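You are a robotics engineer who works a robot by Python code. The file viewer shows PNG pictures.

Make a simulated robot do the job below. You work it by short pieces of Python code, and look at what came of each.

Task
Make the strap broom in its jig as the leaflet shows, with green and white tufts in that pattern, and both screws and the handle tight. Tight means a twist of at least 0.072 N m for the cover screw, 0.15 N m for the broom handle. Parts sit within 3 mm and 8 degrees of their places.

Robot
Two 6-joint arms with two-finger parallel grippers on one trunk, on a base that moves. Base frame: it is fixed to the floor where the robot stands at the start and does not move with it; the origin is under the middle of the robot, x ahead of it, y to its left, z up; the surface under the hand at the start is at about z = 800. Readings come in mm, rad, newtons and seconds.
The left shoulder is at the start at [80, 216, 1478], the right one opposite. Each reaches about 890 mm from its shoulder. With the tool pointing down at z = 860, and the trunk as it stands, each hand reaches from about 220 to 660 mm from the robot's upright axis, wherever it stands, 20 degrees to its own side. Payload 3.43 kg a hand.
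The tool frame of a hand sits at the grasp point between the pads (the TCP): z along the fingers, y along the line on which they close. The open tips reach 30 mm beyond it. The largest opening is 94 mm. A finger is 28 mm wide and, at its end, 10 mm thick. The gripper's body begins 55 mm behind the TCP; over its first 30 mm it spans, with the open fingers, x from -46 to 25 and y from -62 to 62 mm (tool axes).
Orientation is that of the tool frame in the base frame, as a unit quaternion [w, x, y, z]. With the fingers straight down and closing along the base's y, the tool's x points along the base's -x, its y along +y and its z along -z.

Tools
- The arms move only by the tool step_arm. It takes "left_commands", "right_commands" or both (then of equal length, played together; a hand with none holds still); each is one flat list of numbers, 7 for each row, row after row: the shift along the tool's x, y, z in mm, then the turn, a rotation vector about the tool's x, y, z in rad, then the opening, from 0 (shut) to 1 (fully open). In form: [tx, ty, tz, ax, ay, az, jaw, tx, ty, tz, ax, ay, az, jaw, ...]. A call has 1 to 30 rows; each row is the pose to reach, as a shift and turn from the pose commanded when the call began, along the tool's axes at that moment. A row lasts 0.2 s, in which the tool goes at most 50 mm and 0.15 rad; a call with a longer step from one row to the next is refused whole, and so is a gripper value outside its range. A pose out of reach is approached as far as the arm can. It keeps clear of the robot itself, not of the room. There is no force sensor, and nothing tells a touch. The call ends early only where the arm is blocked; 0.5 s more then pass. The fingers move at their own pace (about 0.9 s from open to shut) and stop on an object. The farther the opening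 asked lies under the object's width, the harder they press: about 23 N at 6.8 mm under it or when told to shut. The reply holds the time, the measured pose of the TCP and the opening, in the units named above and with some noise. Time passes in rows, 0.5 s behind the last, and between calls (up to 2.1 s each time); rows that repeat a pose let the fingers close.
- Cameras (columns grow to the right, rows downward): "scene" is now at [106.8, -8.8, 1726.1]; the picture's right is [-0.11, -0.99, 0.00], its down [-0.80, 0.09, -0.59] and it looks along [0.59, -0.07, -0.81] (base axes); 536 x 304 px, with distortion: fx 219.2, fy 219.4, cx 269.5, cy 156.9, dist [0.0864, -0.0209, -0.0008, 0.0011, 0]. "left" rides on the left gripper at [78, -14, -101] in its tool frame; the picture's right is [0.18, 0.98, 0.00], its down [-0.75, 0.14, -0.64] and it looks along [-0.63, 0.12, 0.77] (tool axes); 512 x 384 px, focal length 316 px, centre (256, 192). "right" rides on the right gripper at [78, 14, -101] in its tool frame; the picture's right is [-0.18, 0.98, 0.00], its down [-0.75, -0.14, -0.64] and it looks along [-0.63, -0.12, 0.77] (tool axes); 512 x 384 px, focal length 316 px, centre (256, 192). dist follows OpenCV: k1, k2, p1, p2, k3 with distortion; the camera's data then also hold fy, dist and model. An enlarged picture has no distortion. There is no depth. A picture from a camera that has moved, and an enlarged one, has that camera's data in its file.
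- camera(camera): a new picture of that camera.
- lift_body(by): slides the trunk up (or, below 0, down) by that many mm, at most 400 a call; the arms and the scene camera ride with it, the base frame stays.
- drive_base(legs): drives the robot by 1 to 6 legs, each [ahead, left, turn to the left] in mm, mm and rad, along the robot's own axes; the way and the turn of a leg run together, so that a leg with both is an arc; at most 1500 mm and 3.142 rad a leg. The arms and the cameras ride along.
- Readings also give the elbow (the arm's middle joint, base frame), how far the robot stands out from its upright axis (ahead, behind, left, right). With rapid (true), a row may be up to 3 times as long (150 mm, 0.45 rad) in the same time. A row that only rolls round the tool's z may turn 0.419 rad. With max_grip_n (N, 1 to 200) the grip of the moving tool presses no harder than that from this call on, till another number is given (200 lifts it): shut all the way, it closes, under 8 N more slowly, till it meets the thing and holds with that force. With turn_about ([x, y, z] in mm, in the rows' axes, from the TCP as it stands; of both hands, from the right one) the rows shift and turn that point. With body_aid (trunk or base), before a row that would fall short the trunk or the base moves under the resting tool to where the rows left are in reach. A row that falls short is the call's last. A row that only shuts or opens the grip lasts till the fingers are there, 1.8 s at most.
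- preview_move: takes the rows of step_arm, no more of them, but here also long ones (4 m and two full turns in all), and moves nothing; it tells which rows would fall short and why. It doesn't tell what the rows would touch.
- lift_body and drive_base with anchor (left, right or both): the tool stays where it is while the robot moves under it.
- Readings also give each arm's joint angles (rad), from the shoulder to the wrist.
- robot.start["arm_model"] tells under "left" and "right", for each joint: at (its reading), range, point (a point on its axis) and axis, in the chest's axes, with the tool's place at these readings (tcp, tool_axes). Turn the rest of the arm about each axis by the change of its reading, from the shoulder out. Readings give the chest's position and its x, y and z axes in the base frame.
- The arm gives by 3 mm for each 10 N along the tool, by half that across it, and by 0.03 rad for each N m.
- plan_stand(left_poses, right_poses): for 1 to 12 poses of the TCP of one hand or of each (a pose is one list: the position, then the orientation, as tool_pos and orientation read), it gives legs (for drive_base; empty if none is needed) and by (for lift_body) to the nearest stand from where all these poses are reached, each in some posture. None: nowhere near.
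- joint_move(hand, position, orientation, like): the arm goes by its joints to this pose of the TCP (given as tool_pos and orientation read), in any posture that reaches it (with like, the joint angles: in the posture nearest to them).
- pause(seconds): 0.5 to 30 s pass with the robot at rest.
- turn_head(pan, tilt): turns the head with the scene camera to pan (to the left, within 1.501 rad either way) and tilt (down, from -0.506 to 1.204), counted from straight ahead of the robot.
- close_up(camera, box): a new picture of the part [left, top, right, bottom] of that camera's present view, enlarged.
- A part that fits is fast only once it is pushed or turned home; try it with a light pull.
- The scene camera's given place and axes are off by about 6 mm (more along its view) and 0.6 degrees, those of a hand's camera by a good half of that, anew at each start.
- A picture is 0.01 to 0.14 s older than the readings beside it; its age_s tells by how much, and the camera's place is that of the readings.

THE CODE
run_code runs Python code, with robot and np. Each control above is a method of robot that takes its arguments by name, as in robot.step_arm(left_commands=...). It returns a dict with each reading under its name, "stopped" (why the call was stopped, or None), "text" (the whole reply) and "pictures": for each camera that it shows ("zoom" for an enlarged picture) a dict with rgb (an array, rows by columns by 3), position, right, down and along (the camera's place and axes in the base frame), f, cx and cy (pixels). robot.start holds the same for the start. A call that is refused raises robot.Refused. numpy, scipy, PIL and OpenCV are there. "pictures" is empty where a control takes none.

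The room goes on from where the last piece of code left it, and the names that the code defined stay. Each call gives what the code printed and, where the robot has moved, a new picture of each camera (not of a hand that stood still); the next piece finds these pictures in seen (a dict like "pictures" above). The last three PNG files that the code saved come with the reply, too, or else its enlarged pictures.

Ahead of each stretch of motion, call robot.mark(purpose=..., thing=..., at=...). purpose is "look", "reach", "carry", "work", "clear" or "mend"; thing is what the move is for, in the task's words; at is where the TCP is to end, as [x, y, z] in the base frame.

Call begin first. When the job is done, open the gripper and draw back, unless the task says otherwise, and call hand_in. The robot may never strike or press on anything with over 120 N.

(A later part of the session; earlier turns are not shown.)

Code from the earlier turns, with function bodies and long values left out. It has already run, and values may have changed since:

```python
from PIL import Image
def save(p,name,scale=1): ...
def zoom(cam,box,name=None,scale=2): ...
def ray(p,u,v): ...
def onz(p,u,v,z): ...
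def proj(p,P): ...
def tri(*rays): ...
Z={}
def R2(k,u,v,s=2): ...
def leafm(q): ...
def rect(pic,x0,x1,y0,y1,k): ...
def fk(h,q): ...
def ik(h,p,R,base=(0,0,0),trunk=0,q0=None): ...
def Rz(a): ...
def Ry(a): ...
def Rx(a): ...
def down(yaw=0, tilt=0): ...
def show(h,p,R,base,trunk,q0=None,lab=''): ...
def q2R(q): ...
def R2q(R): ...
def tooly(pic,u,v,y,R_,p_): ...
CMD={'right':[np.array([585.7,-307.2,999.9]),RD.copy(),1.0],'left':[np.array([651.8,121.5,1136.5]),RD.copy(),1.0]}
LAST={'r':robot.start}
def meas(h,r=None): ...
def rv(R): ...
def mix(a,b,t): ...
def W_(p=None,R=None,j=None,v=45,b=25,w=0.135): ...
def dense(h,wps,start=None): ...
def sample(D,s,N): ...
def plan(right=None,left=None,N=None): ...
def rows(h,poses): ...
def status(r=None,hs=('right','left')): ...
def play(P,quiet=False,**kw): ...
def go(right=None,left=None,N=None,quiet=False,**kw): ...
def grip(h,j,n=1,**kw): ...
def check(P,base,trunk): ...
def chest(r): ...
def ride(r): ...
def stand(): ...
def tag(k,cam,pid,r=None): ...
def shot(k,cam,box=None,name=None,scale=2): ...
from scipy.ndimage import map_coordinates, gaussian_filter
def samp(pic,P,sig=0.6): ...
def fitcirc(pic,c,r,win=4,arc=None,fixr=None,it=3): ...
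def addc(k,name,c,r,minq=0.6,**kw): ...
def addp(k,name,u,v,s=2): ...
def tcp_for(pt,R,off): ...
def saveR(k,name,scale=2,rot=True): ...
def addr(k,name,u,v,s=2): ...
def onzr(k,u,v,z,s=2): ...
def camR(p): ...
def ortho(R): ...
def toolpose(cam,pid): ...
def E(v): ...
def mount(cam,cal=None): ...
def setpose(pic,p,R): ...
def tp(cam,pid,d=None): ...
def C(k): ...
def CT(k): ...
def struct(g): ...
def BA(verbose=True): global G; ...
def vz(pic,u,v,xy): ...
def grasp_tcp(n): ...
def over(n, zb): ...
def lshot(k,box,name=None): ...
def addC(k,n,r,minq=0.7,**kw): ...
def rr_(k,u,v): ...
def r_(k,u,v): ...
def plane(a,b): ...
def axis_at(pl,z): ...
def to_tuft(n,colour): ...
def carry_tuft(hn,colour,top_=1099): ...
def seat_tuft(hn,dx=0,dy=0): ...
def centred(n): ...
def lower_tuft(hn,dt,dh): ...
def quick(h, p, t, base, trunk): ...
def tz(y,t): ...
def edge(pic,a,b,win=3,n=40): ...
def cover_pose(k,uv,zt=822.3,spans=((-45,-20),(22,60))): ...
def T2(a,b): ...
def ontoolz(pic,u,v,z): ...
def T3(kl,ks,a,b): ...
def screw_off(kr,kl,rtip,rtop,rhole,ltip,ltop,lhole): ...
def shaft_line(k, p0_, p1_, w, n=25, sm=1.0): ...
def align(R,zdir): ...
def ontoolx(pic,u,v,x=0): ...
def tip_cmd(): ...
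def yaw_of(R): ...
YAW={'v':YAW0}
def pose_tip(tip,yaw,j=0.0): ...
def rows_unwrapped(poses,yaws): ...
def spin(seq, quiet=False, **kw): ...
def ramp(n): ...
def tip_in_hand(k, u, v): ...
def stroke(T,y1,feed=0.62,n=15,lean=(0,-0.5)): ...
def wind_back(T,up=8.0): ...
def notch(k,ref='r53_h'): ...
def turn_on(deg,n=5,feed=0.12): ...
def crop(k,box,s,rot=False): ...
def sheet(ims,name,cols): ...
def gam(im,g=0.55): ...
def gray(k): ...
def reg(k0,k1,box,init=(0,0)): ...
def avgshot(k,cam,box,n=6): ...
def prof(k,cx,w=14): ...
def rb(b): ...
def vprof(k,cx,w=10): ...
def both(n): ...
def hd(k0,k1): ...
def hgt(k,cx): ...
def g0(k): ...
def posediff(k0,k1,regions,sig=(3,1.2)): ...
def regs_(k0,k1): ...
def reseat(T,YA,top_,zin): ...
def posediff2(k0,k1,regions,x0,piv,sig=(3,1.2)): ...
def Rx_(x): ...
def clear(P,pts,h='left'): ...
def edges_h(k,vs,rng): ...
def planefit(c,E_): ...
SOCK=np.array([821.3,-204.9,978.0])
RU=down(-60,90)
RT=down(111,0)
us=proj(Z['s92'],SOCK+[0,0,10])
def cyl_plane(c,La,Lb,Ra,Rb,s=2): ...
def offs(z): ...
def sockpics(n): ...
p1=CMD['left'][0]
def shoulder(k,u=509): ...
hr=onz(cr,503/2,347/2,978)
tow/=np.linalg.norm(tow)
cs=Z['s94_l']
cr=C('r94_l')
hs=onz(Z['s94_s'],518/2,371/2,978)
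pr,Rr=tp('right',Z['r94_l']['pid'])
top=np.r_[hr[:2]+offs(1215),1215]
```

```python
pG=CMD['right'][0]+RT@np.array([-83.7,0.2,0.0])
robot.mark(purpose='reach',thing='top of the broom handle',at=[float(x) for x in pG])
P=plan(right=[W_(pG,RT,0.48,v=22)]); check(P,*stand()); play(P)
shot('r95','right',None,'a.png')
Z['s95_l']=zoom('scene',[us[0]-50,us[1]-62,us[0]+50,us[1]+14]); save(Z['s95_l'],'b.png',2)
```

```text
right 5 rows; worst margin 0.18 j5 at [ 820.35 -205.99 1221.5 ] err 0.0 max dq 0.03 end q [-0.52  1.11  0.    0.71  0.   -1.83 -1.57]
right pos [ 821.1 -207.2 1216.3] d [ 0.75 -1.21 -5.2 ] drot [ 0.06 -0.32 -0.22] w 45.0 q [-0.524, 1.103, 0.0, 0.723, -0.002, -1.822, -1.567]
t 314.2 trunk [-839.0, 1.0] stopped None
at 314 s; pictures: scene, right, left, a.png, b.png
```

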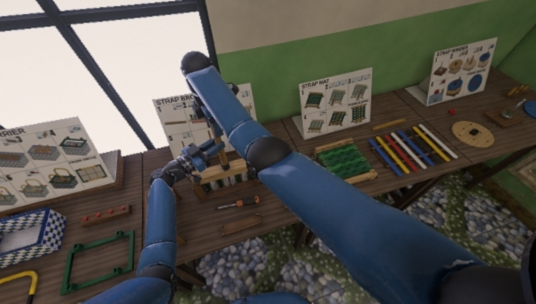

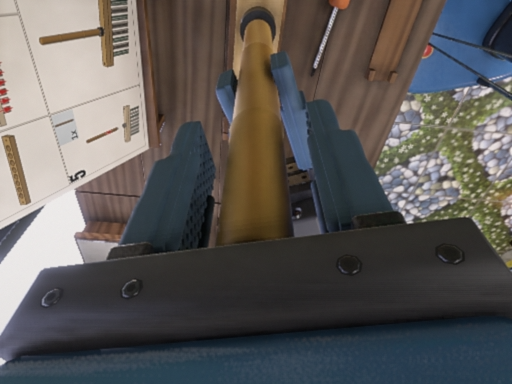

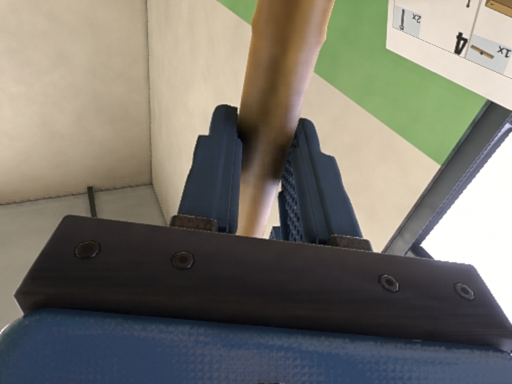

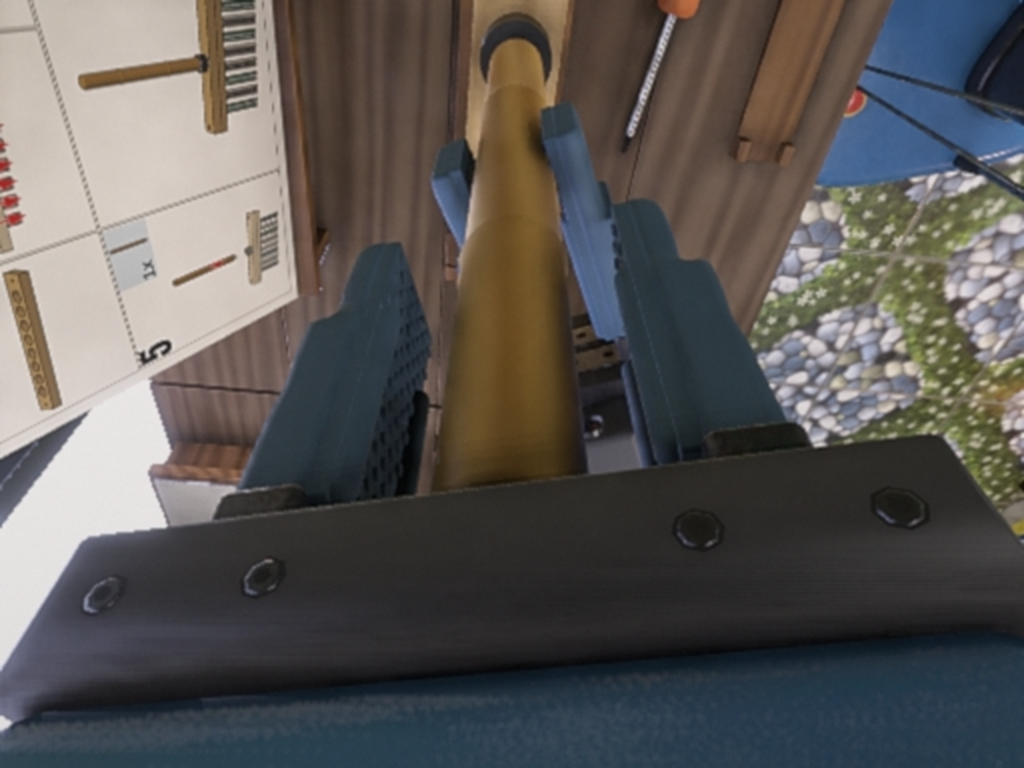

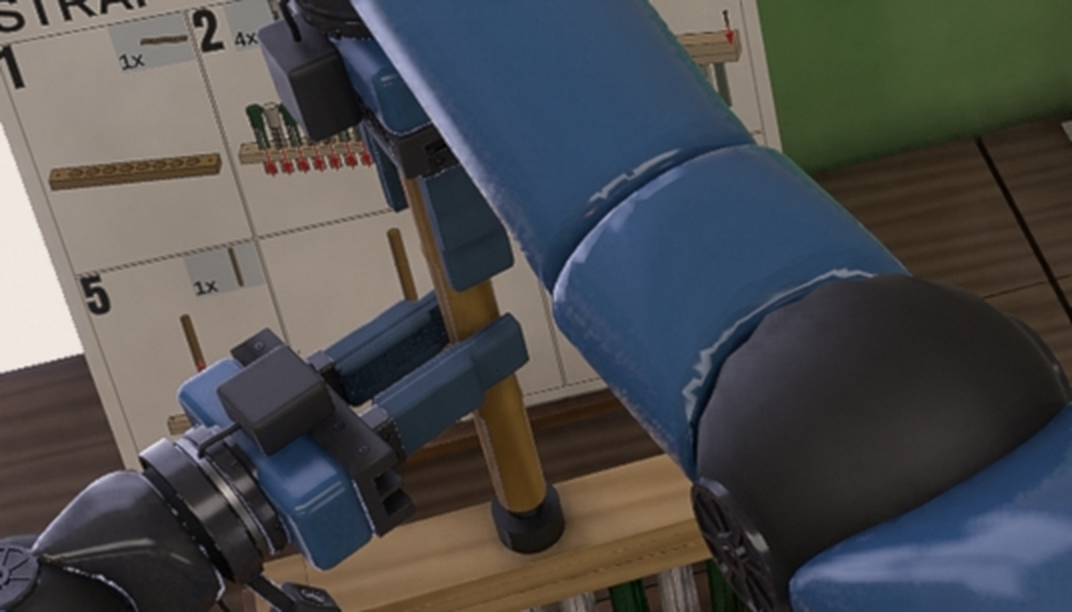

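```python
def handle_in_tool(k,name=None):
    avgshot(k,'right',[176,0,336,250],4)
    c=CT(k); im=Z[k]['rgb'].astype(float); s=gaussian_filter((im[...,0]-im[...,2])/(im.sum(-1)+40),0.7)
    zs=np.r_[np.arange(-12,42,3.)]; out=[]
    cam=c['position']; tw=-cam[:2]/np.linalg.norm(cam[:2]); D=np.linalg.norm(cam[:2]); sd=np.array([-tw[1],tw[0]]); al=np.arcsin(12.5/D)
    for sg in (-1,1):
        xy=12.5*(sg*sd*np.cos(al)-tw*np.sin(al)); uv=proj(c,np.c_[np.tile(xy,(len(zs),1)),zs]); pts_=[]
        side=np.sign(uv[0,0]-proj(c,[0,0,zs[0]])[0])
        for u_,v_ in uv:
            v=int(round(v_)); d=-side*np.gradient(s[v]); a=int(u_)-9; i=a+np.argmax(d[a:a+19]); w=np.clip(d[i-2:i+3],0,None)**2; pts_.append(((w*np.arange(i-2,i+3)).sum()/w.sum(),v))
        out.append(np.array(pts_))
    az=[np.median([np.arctan2(-ray(c,u,v)[1][1],-ray(c,u,v)[1][0]) for u,v in E_]) for E_ in out]
    m=np.mean(az); dist=12.5/np.sin(abs(az[1]-az[0])/2); A=cam[:2]-dist*np.array([np.cos(m),np.sin(m)])
    if name:
        I=Z[k]['rgb'].astype(np.uint8).copy()
        for E_ in out:
            for u,v in E_: I[int(v),int(round(u))]=(255,0,0)
        Image.fromarray(I).resize((I.shape[1]*2,I.shape[0]*2),Image.NEAREST).save(name)
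    return A
print(handle_in_tool('r95_h','a.png'))
avgshot('r95_s','right',[217,0,297,60],4); save(Z['r95_s'],'b.png',2)
print(tp('right',Z['r95_s']['pid']))
```

```text
[-1.35 -0.33]
(array([ 822.36, -206.61, 1217.1 ]), array([[ 0.35, -0.94,  0.01],
       [-0.94, -0.35, -0.  ],
       [ 0.  , -0.01, -1.  ]]))
at 314 s; pictures: a.png, b.png
```

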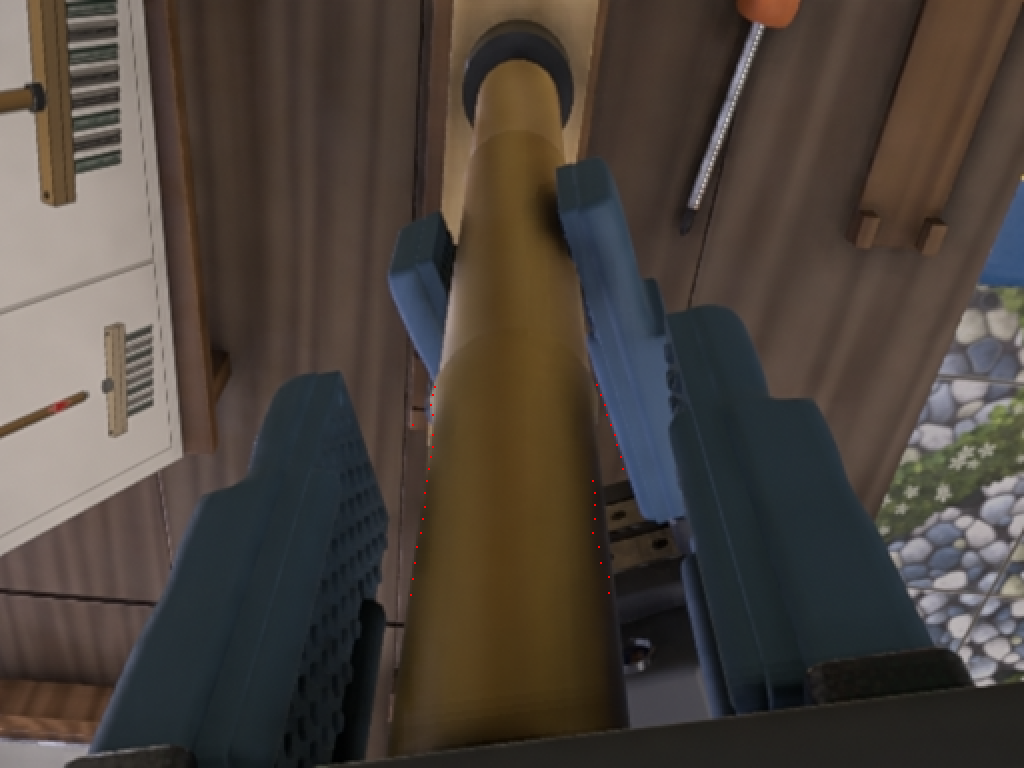

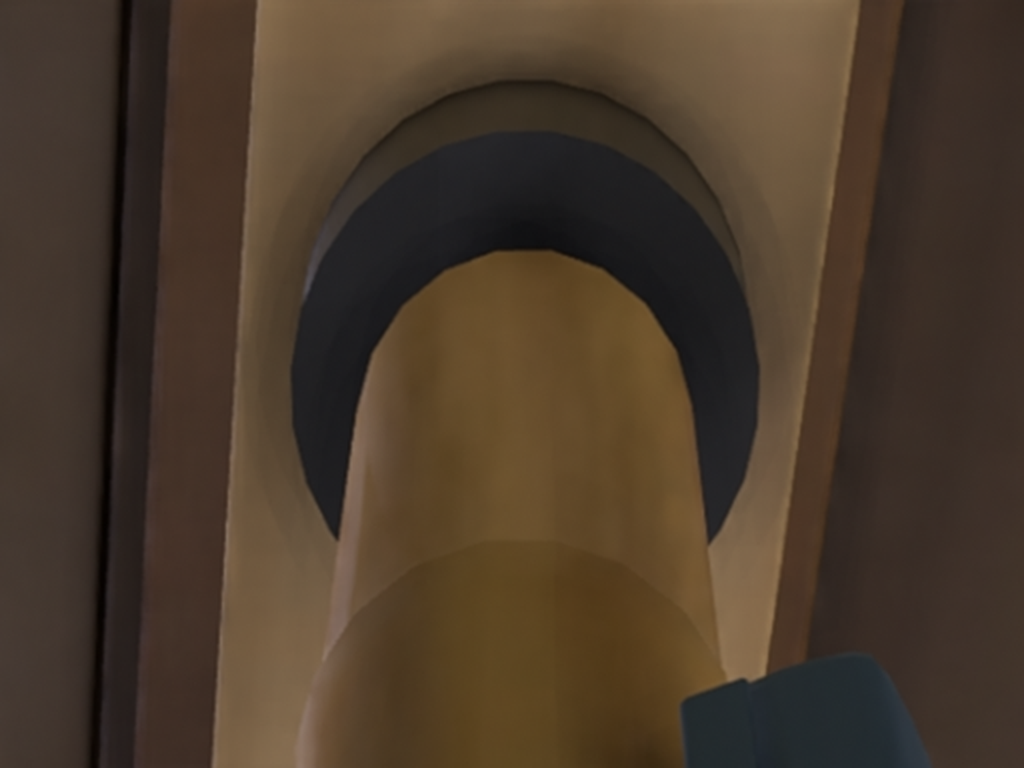

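```python
pG=CMD['right'][0]+RT@np.array([-1.3,-0.3,0.0])
play({'right':[(pG,RT,0.4),(pG,RT,0.0),(pG,RT,0.0),(pG,RT,0.0)]},max_grip_n=15)
print(LAST['r']['right_width'])
```

```text
right pos [ 820.7 -204.6 1216.4] d [ 0.53  0.06 -5.1 ] drot [-0.13 -0.19 -0.22] w 24.6 q [-0.527, 1.107, 0.0, 0.717, -0.003, -1.822, -1.564]
t 316.1 trunk [-839.0, 1.0] stopped None
24.6
at 316 s; pictures: scene, right, left
```

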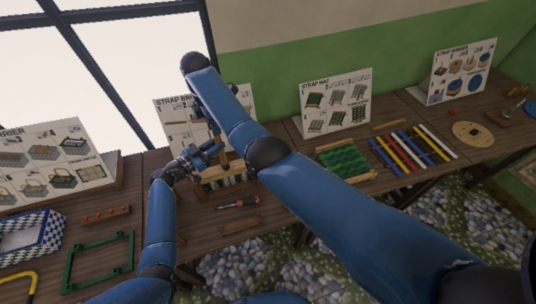

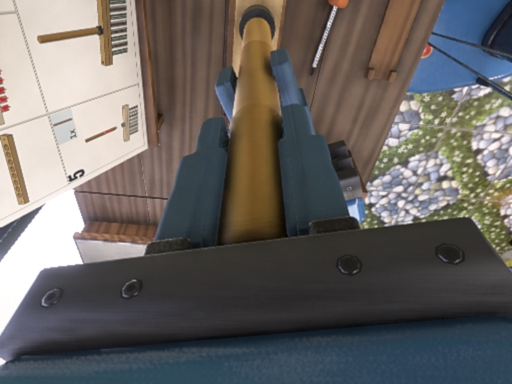

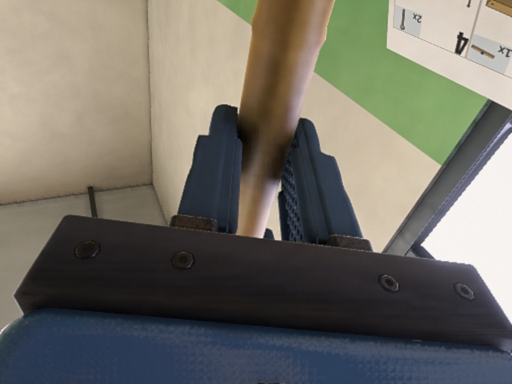

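```python
RV2=down(-60,43); pV2=np.array([752.,-85,1022])
p0=CMD['left'][0]
robot.mark(purpose='clear',thing='broom handle',at=[float(x) for x in pV2])
grip('left',0.5)
P=plan(left=[W_(p0-RU[:,2]*55,RU,0.65,v=25,b=25),W_(pV2,RV2,0.85,v=30)]); check(P,*stand())
clear(P,{'f1':[14,50,30],'f2':[14,-50,30],'cam':[100,-14,-95],'b1':[25,62,-55],'b3':[25,-62,-55]})
play(P)
shot('l96','left',None); saveR('l96','a.png')
ul=proj(C('l96'),SOCK+[0,0,2]); LSB=[ul[0]-42,ul[1]-32,ul[0]+42,ul[1]+31]
avgshot('l96_s','left',LSB,4); saveR('l96_s','b.png')
```

```text
left pos [ 812.1 -189.4 1121.1] d [ 0.4  -0.59 -2.9 ] drot [-0.02  0.29 -0.5 ] w 46.8 q [0.168, 0.23, 0.0, 1.326, 1.576, -1.063, -1.581]
t 316.9 trunk [-839.0, 1.0] stopped None
left 9 rows; worst margin 0.57 j5 at [ 752.  -85. 1022.] err 0.0 max dq 0.15 end q [ 0.28  0.15  0.    1.59  0.69 -1.43 -1.16]
f1 jig 29 at [800. -69. 991.] lowest 991
f2 jig 77 at [ 714. -119.  991.] lowest 991
cam jig 73 at [ 746. -103. 1024.] lowest 1019
b1 jig 93 at [ 778.   -6. 1045.] lowest 1045
b3 jig 139 at [ 670.  -68. 1045.] lowest 1045
left pos [ 754.3  -86.2 1020.2] d [ 2.3 -1.2 -1.8] drot [ 0.19 -0.1  -0.17] w 80.0 q [0.281, 0.155, 0.0, 1.578, 0.688, -1.429, -1.169]
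t 319.8 trunk [-839.0, 1.0] stopped None
at 320 s; pictures: scene, left, a.png, b.png
```

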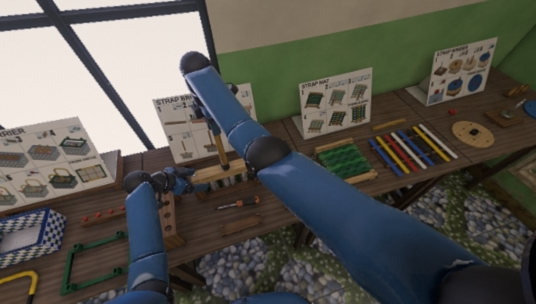

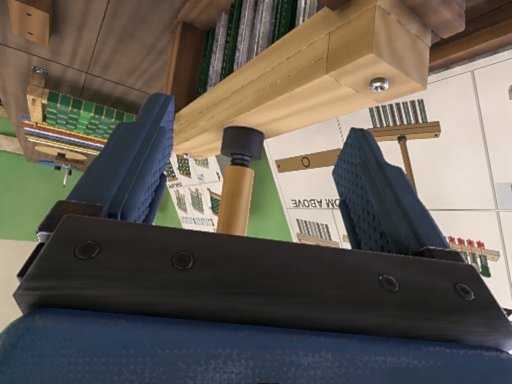

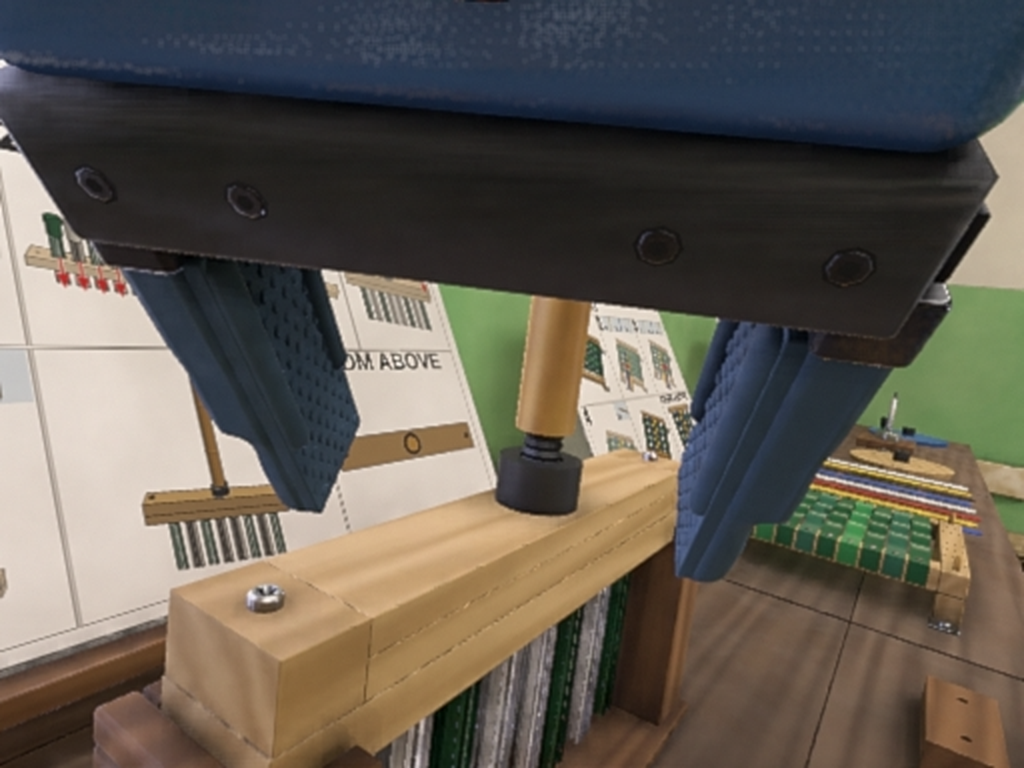

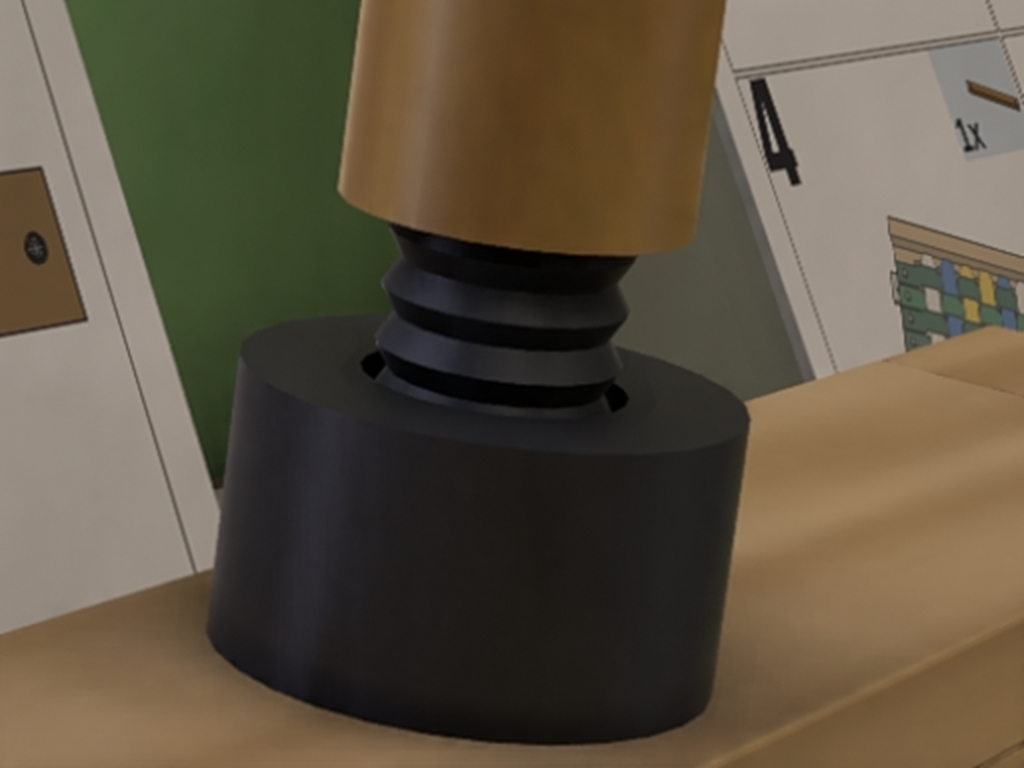

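```python
TIP=np.zeros(3); TC=CMD['right'][0].copy(); PITCH=4.4
robot.mark(purpose='work',thing='broom handle',at=[float(x) for x in TC-[0,0,5]])
y0=YAW['v']; y1=-145
seq=[(TC-[0,0,1.2],y0,0.0),(TC-[0,0,2.4],y0-3,0.0)]+[(TC-[0,0,2.4+PITCH*(y0-y1)/360*u],y0-3+(y1-y0+3)*u,0.0) for u in ramp(13)]
spin(seq)
avgshot('l97_s','left',LSB,4); saveR('l97_s','b.png')
def gap(k0,k1):
    a=reg(k0,k1,(215,105,310,135),init=(0,0))[0]; b=reg(k0,k1,(100,300,370,380))[0]; return a,b
def sh_edge(k,cx=262):
    rgb=Z[k]['rgb'][::-1,::-1].astype(float); s=gaussian_filter((rgb[...,0]-rgb[...,2])[:,cx-8:cx+9].mean(1),0.7); d=-np.gradient(s); v0=60+np.argmax(d[60:260])
    w=np.clip(d[v0-3:v0+4],0,None)**2; a=(w*np.arange(v0-3,v0+4)).sum()/w.sum()
    d=np.gradient(gaussian_filter((rgb[...,0]-rgb[...,2])[:,cx-8:cx+9].mean(1),0.7)); v0=335+np.argmax(d[335:382]); w=np.clip(d[v0-2:v0+3],0,None)**2; b=(w*np.arange(v0-2,v0-2+len(w))).sum()/w.sum()
    return a,b,(b-a)/7.2
print(sh_edge('l96_s'),sh_edge('l97_s'))
print(handle_in_tool('r97_h','a.png'))
```

```text
right pos [ 822.4 -205.3 1214.2] d [ 2.23 -0.64 -1.77] drot [0.   0.   0.17] w 24.6 q [-0.525, 1.112, 0.0, 0.698, 0.002, -1.81, 2.894]
t 323.2 trunk [-839.0, 1.0] stopped None
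(np.float64(124.53354164763188), np.float64(371.78233608669075), np.float64(34.34011033875818)) (np.float64(148.14007650152982), np.float64(373.700798695937), np.float64(31.327878082556552))
[-7.36 -3.17]
at 323 s; pictures: scene, right, b.png, a.png
```

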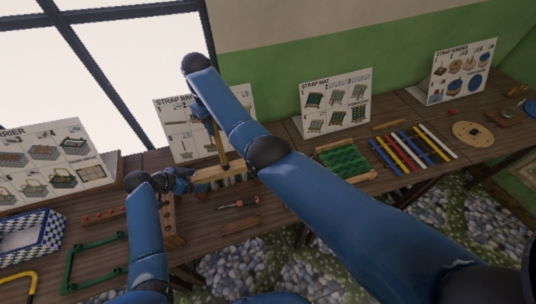

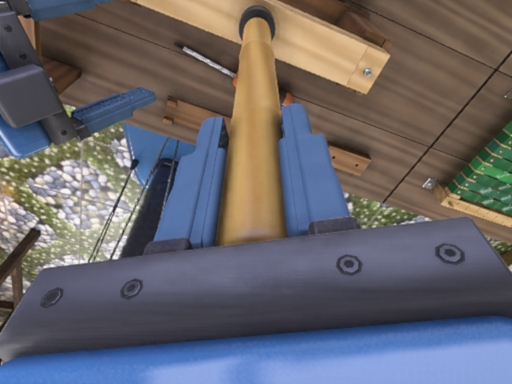

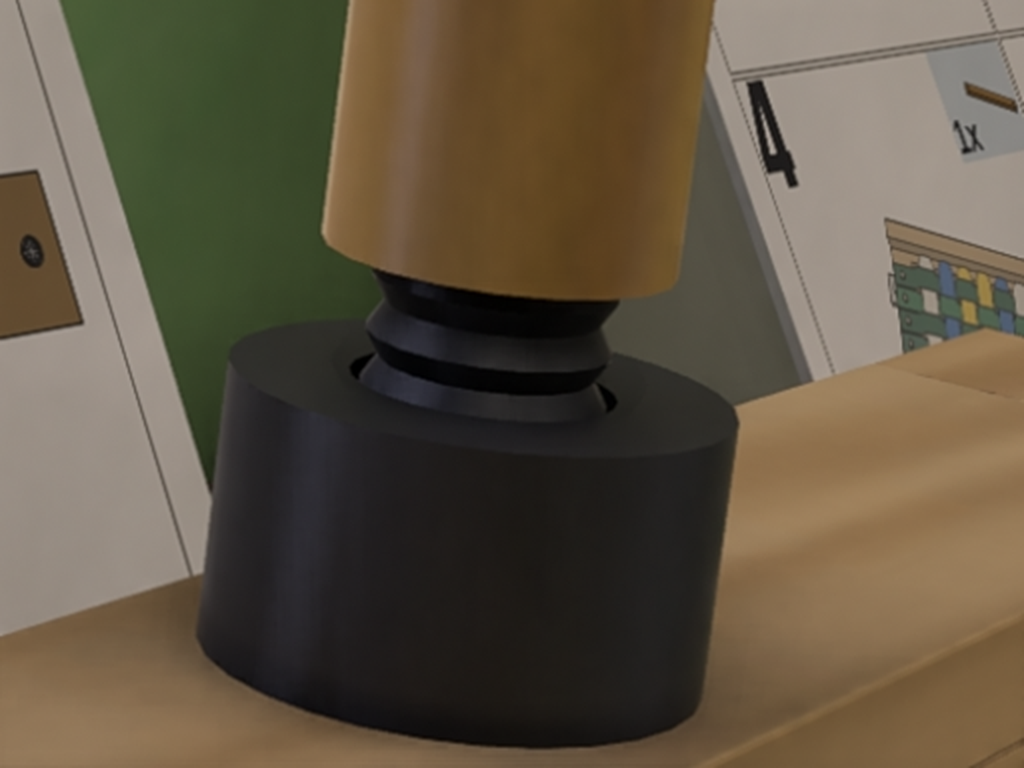

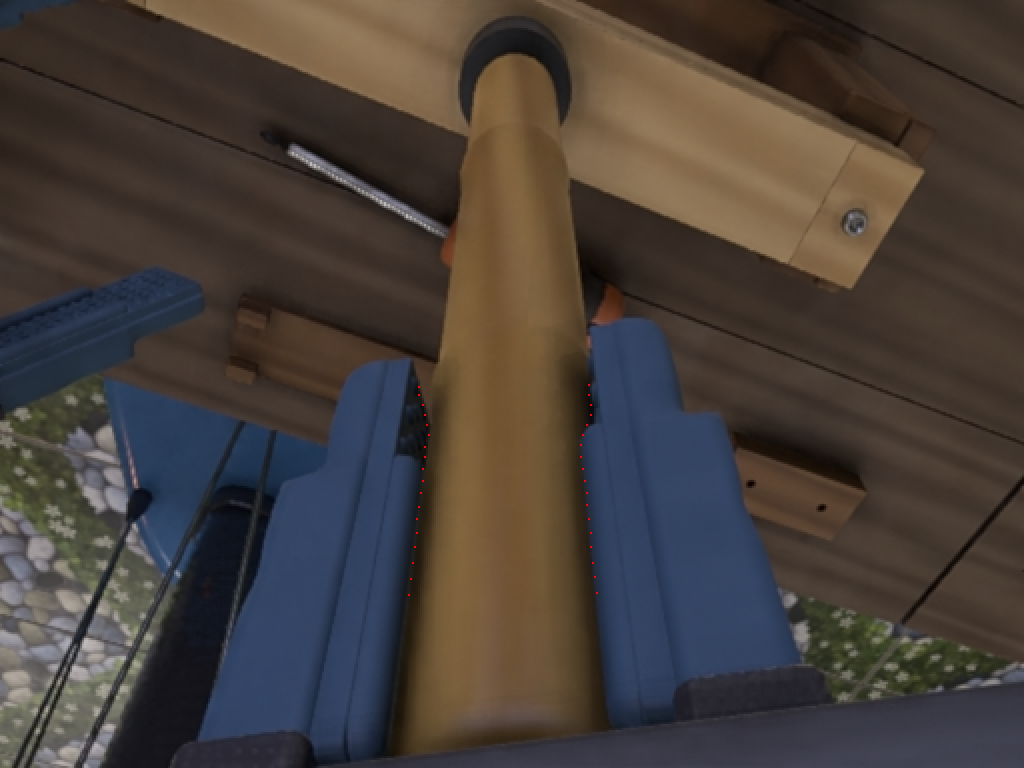

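```python
YA,YB=187,-145
def regrip(zfree):
    c=tip_cmd(); y0=YAW['v']; n=int(np.ceil(abs(YA-y0)/23.5))+1
    seq=[(c,y0,0.40)]+[(np.r_[c[:2],c[2]+(zfree-c[2])*min(1,2*u)],y0+(YA-y0)*u,0.40 if u<0.8 else 0.35) for u in ramp(n)]
    seq+=[(np.r_[c[:2],zfree],YA,0.0)]
    return spin(seq,quiet=True)
def hstroke(y1,feed,press=2.4):
    c=tip_cmd(); y0=YAW['v']; n=int(np.ceil(abs(y1-y0)/23.0))+1
    seq=[(c-[0,0,press*0.7],y0-3,0.0)]+[(c-[0,0,press+feed*u],y0-3+(y1-y0+3)*u,0.0) for u in ramp(n)]
    return spin(seq)
zf=TC[2]-3.1
r=regrip(zf); status(r,('right',))
avgshot('l98_s','left',LSB,2); print(sh_edge('l98_s'))
if 23<r['right_width']<26 and not r['stopped']:
    hstroke(YB,PITCH*332/360)
    avgshot('l99_s','left',LSB,4); saveR('l99_s','b.png'); print(sh_edge('l99_s'))
```

```text
right pos [ 822.2 -206.4 1212.4] d [ 2.03 -1.74 -6.  ] drot [-0.1  -0.24 -0.  ] w 24.8 q [-0.529, 1.108, 0.0, 0.705, -0.003, -1.812, -2.894]
t 328.7 trunk [-839.0, 1.0] stopped None
(np.float64(145.95759548654533), np.float64(373.0310150051521), np.float64(31.537974933139825))
right pos [ 821.5 -203.6 1209.1] d [ 1.33  1.06 -2.84] drot [-0.14  0.07 -0.09] w 24.7 q [-0.527, 1.112, 0.0, 0.684, -0.002, -1.798, 2.902]
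t 332.5 trunk [-839.0, 1.0] stopped None
(np.float64(176.1146890506111), np.float64(375.0979896932734), np.float64(27.636569533703096))
at 332 s; pictures: scene, right, b.png
```

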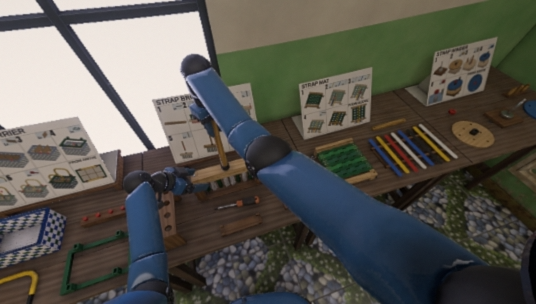

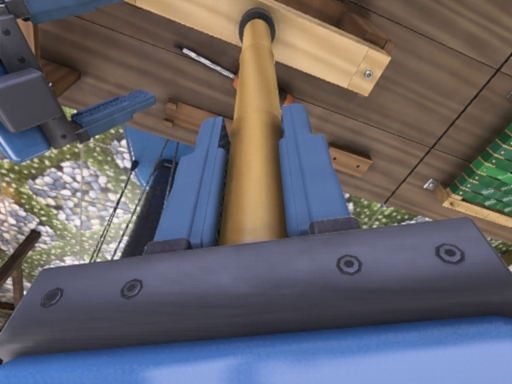

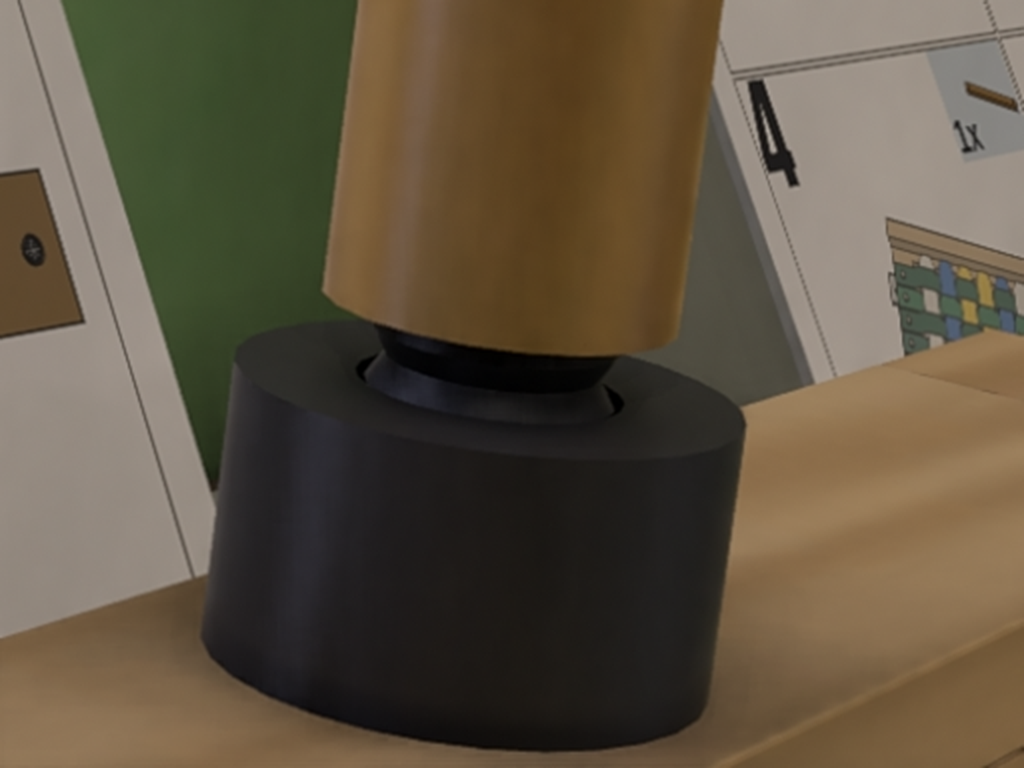

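```python
PITCH=4.15; zf=TC[2]-6.9
r=regrip(zf); status(r,('right',))
if 23<r['right_width']<26 and not r['stopped']:
    hstroke(YB,PITCH*332/360)
    avgshot('l100_s','left',LSB,4); saveR('l100_s','b.png'); print(sh_edge('l100_s'))
```

```text
right pos [ 821.4 -203.9 1208.9] d [ 1.23  0.76 -5.7 ] drot [-0.11 -0.01 -0.35] w 24.3 q [-0.527, 1.11, 0.0, 0.689, 0.0, -1.799, -2.889]
t 338.4 trunk [-839.0, 1.0] stopped None
right pos [ 820.9 -204.9 1205.7] d [ 0.73 -0.24 -2.67] drot [-0.14  0.07 -0.09] w 24.3 q [-0.527, 1.108, 0.0, 0.677, -0.002, -1.787, 2.902]
t 342.4 trunk [-839.0, 1.0] stopped None
(np.float64(203.13404439898156), np.float64(374.99580740081007), np.float64(23.869689305809516))
at 342 s; pictures: scene, right, b.png
```

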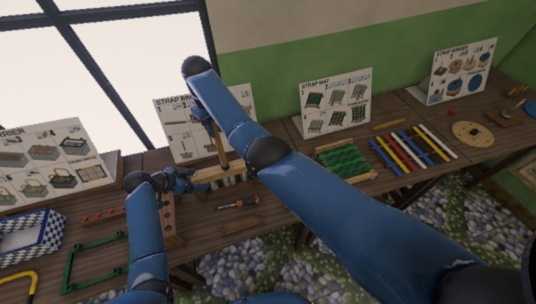

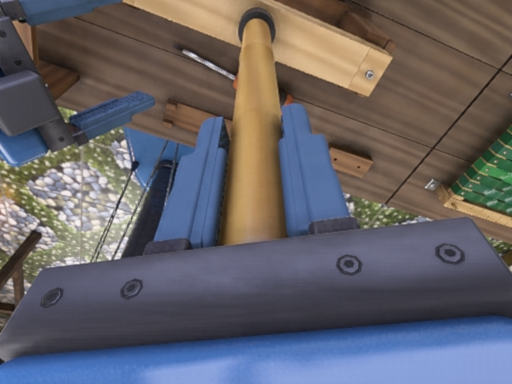

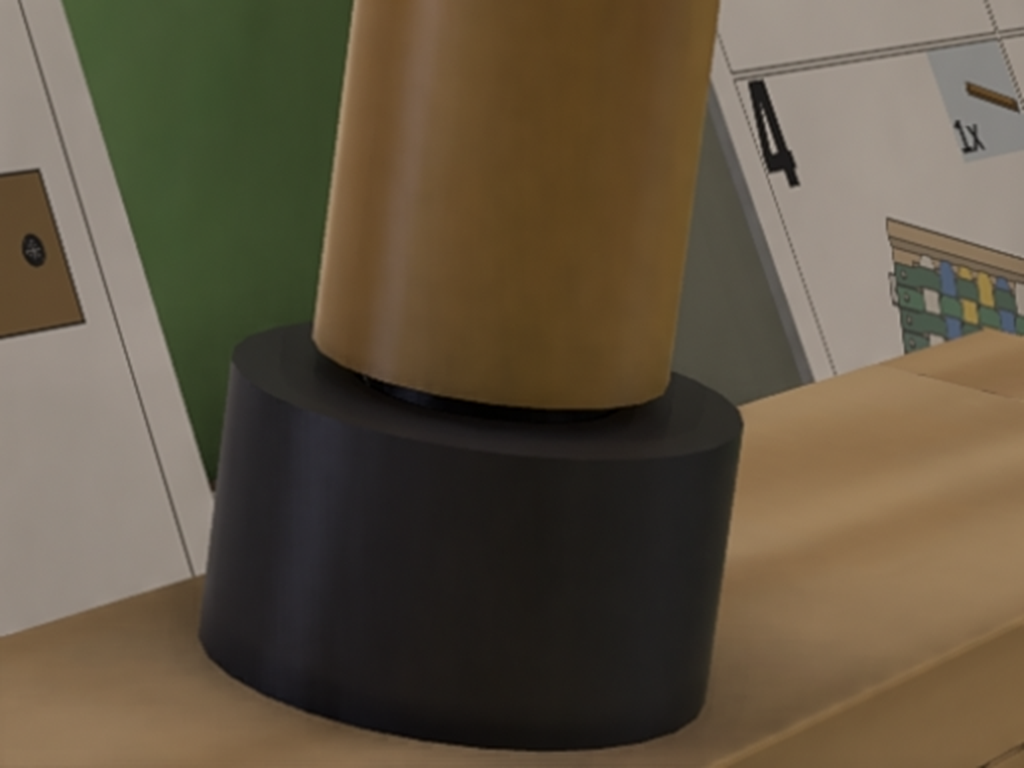

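```python
zf=TC[2]-10.7
r=regrip(zf); status(r,('right',))
GB=[205,110,305,245]
avgshot('r101_g','right',GB,6); avgshot('l101_s','left',LSB,3)
if 23<r['right_width']<26 and not r['stopped']:
    hstroke(187-185,1.9,press=2.0)
    avgshot('l102_s','left',LSB,4); saveR('l102_s','b.png'); print(sh_edge('l102_s'))
    avgshot('r102_g','right',GB,6)
def lag(r=None):
    q=(r or LAST['r'])['right_joint angles']; return -q[0]-q[6]+stand()[0][2]-np.radians(YAW['v'])
print('lag',lag())
def grain(k):
    g=Z[k]['rgb'].astype(float); g=g[...,0]/(gaussian_filter(g[...,0],9)+1); return Image.fromarray(np.clip(128+(gaussian_filter(g,1.0)-1)*2200,0,255).astype(np.uint8)).convert('RGB')
sheet([grain('r101_g'),grain('r102_g'),crop('r101_g',(0,0,512,384),1),crop('r102_g',(0,0,512,384),1)],'a.png',2)
```

```text
right pos [ 821.3 -205.2 1205.8] d [ 1.13 -0.54 -5.  ] drot [0.   0.   0.11] w 24.4 q [-0.525, 1.107, 0.0, 0.682, 0.0, -1.791, -2.894]
t 347.3 trunk [-839.0, 1.0] stopped None
right pos [ 822.9 -205.6 1202.3] d [ 2.73 -0.94 -4.6 ] drot [ 0.   -0.23  0.18] w 24.7 q [-0.527, 1.105, 0.0, 0.679, -0.002, -1.78, 0.332]
t 350.0 trunk [-839.0, 1.0] stopped None
(np.float64(216.3124142923509), np.float64(376.11027904021097), np.float64(22.194147881647233))
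lag 0.0029508794670585967
at 350 s; pictures: scene, right, b.png, a.png
```

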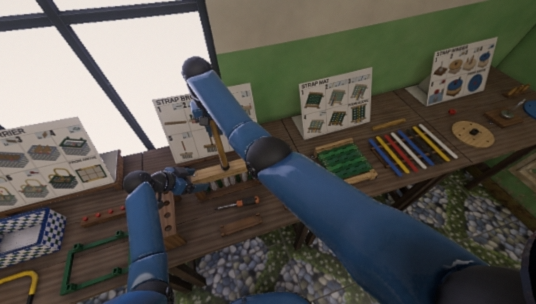

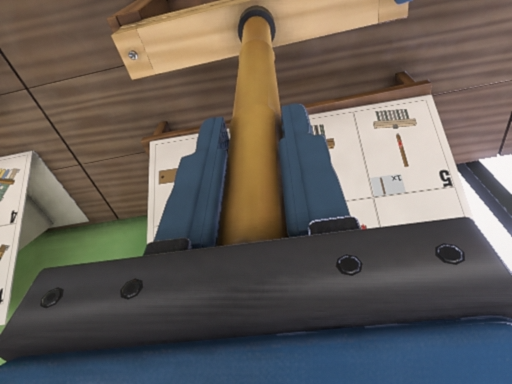

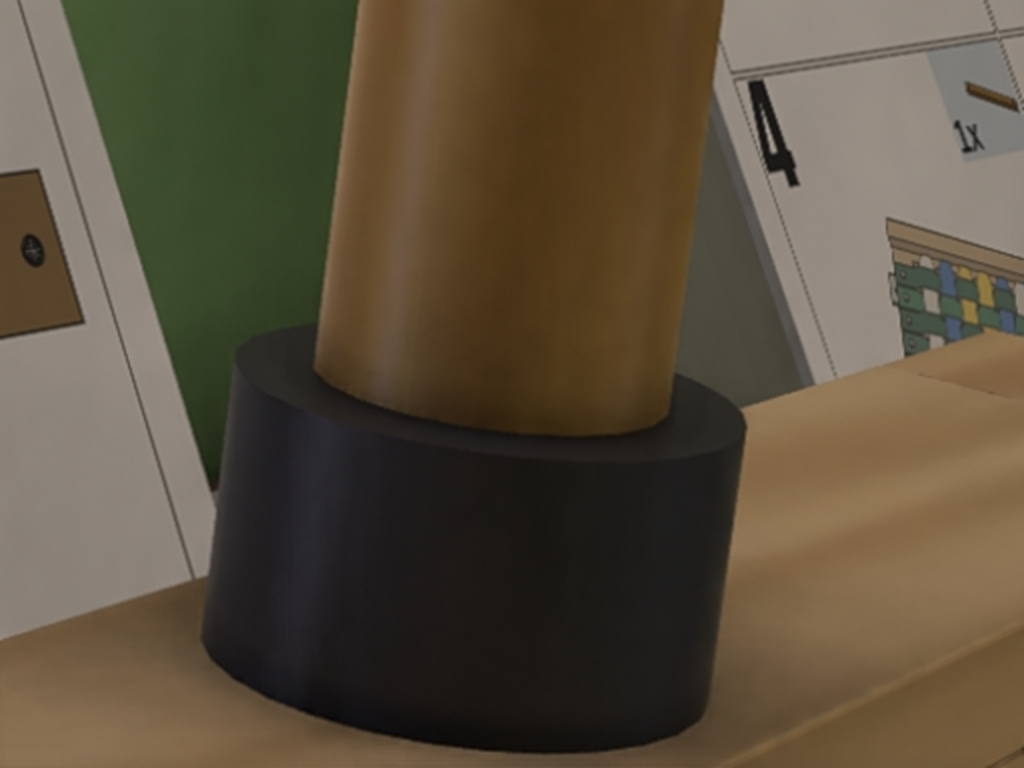

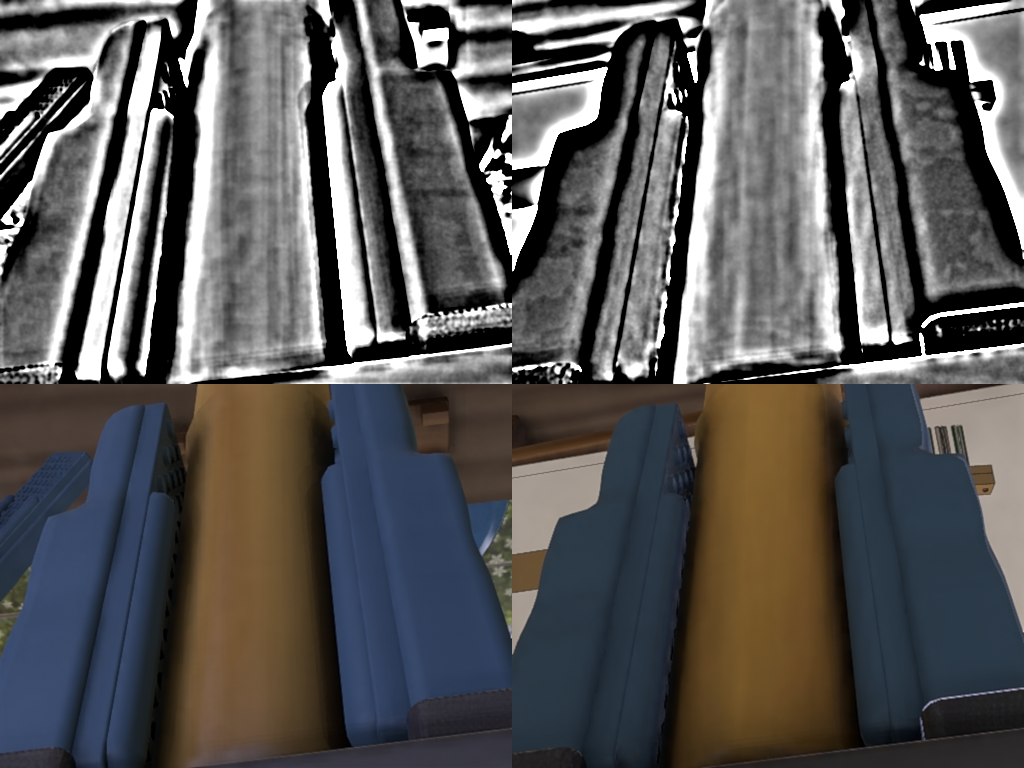

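```python
avgshot('l102_s','left',LSB,10)
c=tip_cmd(); y0=YAW['v']
seq=[(c-[0,0,0.5],y0,0.0),(c-[0,0,1.0],y0,0.0)]+[(c-[0,0,1.0+0.3*u],y0-45*u,0.0) for u in ramp(6)]
spin(seq,max_grip_n=40)
print('lag',lag())
avgshot('l103_s','left',LSB,10); print(sh_edge('l102_s'),sh_edge('l103_s')); avgshot('r103_g','right',GB,8)
def grainL(k):
    g=Z[k]['rgb'][::-1,::-1].astype(float); g=g[...,0]/(gaussian_filter(g[...,0],9)+1); return Image.fromarray(np.clip(128+(gaussian_filter(g,1.0)-1)*2200,0,255).astype(np.uint8)).convert('RGB')
sheet([grain('r102_g'),grain('r103_g'),grainL('l102_s'),grainL('l103_s')],'a.png',2)
```

```text
right pos [ 821.5 -205.  1202.8] d [ 1.33 -0.34 -2.8 ] drot [-0.26 -0.02  0.29] w 24.3 q [-0.527, 1.103, 0.0, 0.679, -0.002, -1.782, 1.114]
t 352.0 trunk [-839.0, 1.0] stopped None
lag 0.006349042864506882
(np.float64(216.3194563019228), np.float64(376.1135620531952), np.float64(22.193625798787835)) (np.float64(216.2312165894614), np.float64(375.67938817676315), np.float64(22.14557938712524))
at 352 s; pictures: scene, right, a.png
```

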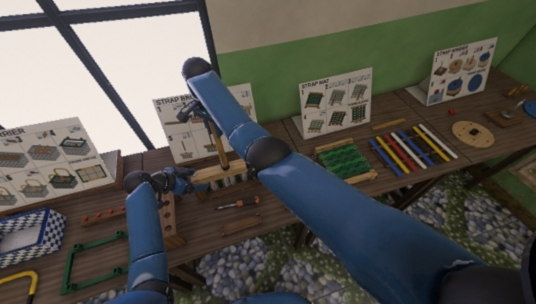

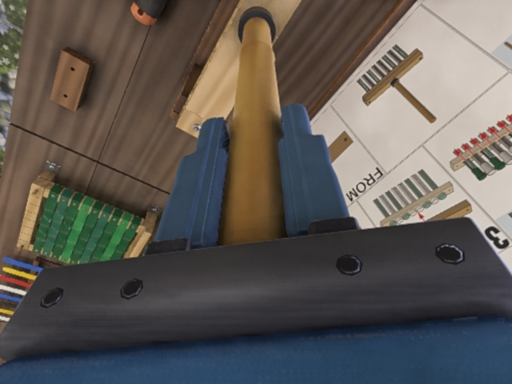

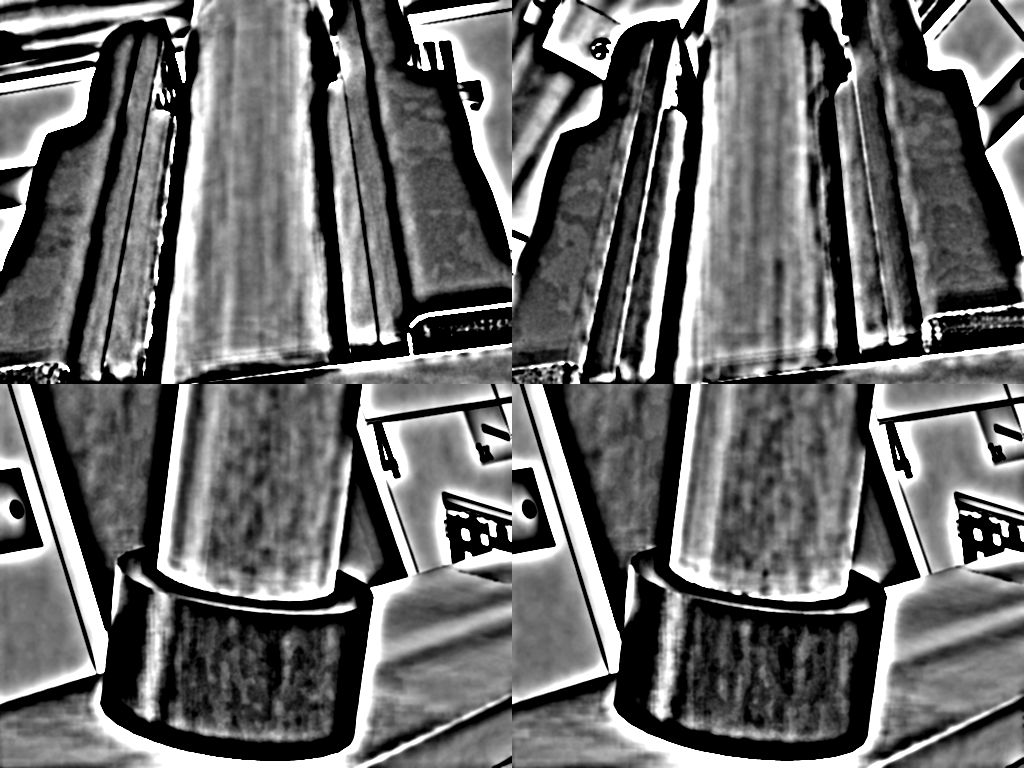

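```python
def unwrap(k,c,xy,zs,az0,span=50,up=1):
    g=Z[k]['rgb'].astype(float); g=np.log(g[...,0]+g[...,1]+5); A=np.radians(az0+np.arange(-span,span+0.1,0.5))
    X=np.stack(np.broadcast_arrays(xy[0]+12.4*np.cos(A)[None],xy[1]+12.4*np.sin(A)[None],np.array(zs)[:,None]),-1); uv=proj(c,X.reshape(-1,3))
    I=map_coordinates(gaussian_filter(g,0.6),[uv[:,1],uv[:,0]],order=1).reshape(len(zs),-1); I=I-gaussian_filter(I,(8,10)); return I-I.mean(0)*0.7
def best_shift(A,B,m=130):
    out=[]
    for d in range(-m,m+1):
        a=A[:,max(0,-d):A.shape[1]-max(0,d)]; b=B[:,max(0,d):B.shape[1]-max(0,-d)]
        out.append(max(np.corrcoef(a[4:-4].ravel(),b[4+e:b.shape[0]-4+e].ravel())[0,1] for e in (-3,-2,-1,0,1,2,3)))
    out=np.array(out); i=np.argsort(-out); top_=[i[0]]+[j for j in i if abs(j-i[0])>8][:1]; return [((j-m)*0.5,round(out[j],2)) for j in top_]
cl=C('l102_s'); ctr=vz(cl,512-247,384-186,SOCK[:2]); print(ctr); xy=ctr[0][:2]; az=np.degrees(np.arctan2(*(cl['position'][:2]-xy)[::-1]))
UL={k:unwrap(k,cl,xy,np.arange(983,1005,0.15),az) for k in ('l102_s','l103_s')}
print('turn of the handle (left camera)',best_shift(UL['l102_s'],UL['l103_s']))
UR={k:unwrap(k,CT(k),(0,0),np.arange(-28,22,0.3),10,span=45) for k in ('r101_g','r102_g','r103_g')}
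print('slip in hand',best_shift(UR['r101_g'],UR['r102_g'],120),best_shift(UR['r102_g'],UR['r103_g'],120))
sheet([Image.fromarray(np.clip(128+v*6000,0,255).astype(np.uint8)).convert('RGB').resize((400,330)) for v in list(UR.values())+list(UL.values())],'a.png',3)
```

```text
(array([ 822.37, -204.19,  980.32]), np.float64(1.279536542119735))
turn of the handle (left camera) [(np.float64(0.0), np.float64(0.56)), (np.float64(47.5), np.float64(0.17))]
slip in hand [(np.float64(1.5), np.float64(0.78)), (np.float64(7.0), np.float64(0.15))] [(np.float64(-1.0), np.float64(0.72)), (np.float64(-49.5), np.float64(0.15))]
at 352 s; pictures: a.png
```

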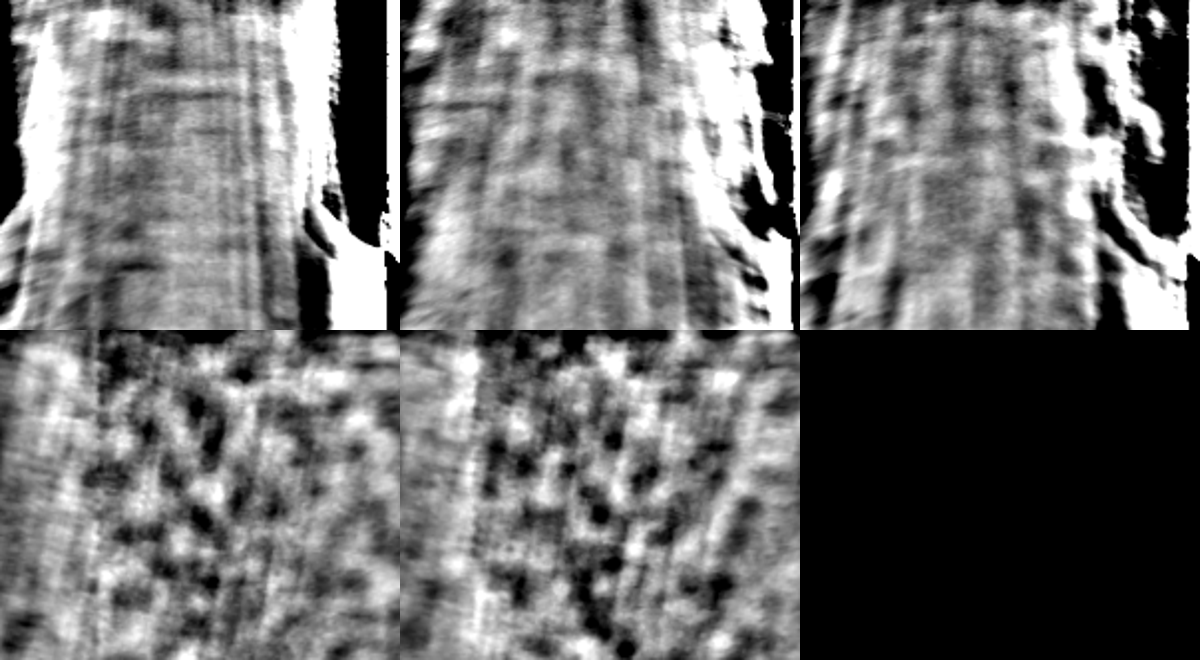

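```python
def st(k,box,lo,hi,rot):
    im=np.array(crop(k,box,2,rot)).astype(float); g=im[...,1]/np.median(im[...,1]); return Image.fromarray(np.clip((g-lo)/(hi-lo)*255,0,255).astype(np.uint8)).convert('RGB')
sheet([st(k,(150,0,370,230),0.7,1.35,True) for k in ('l101_s','l102_s','l103_s')],'a.png',3)
sheet([st(k,(170,0,340,360),0.6,1.3,False) for k in ('r101_g','r102_g','r103_g')],'b.png',3)
def chroma(k,box,rot):
    im=np.array(crop(k,box,2,rot)).astype(float); g=gaussian_filter(im[...,1]/(im[...,0]+1),2); g=g-np.median(g); return Image.fromarray(np.clip(128+g*3000,0,255).astype(np.uint8)).convert('RGB')
sheet([chroma(k,(150,0,370,230),True) for k in ('l101_s','l102_s','l103_s')],'c.png',3)
```

```text
at 352 s; pictures: a.png, b.png, c.png
```

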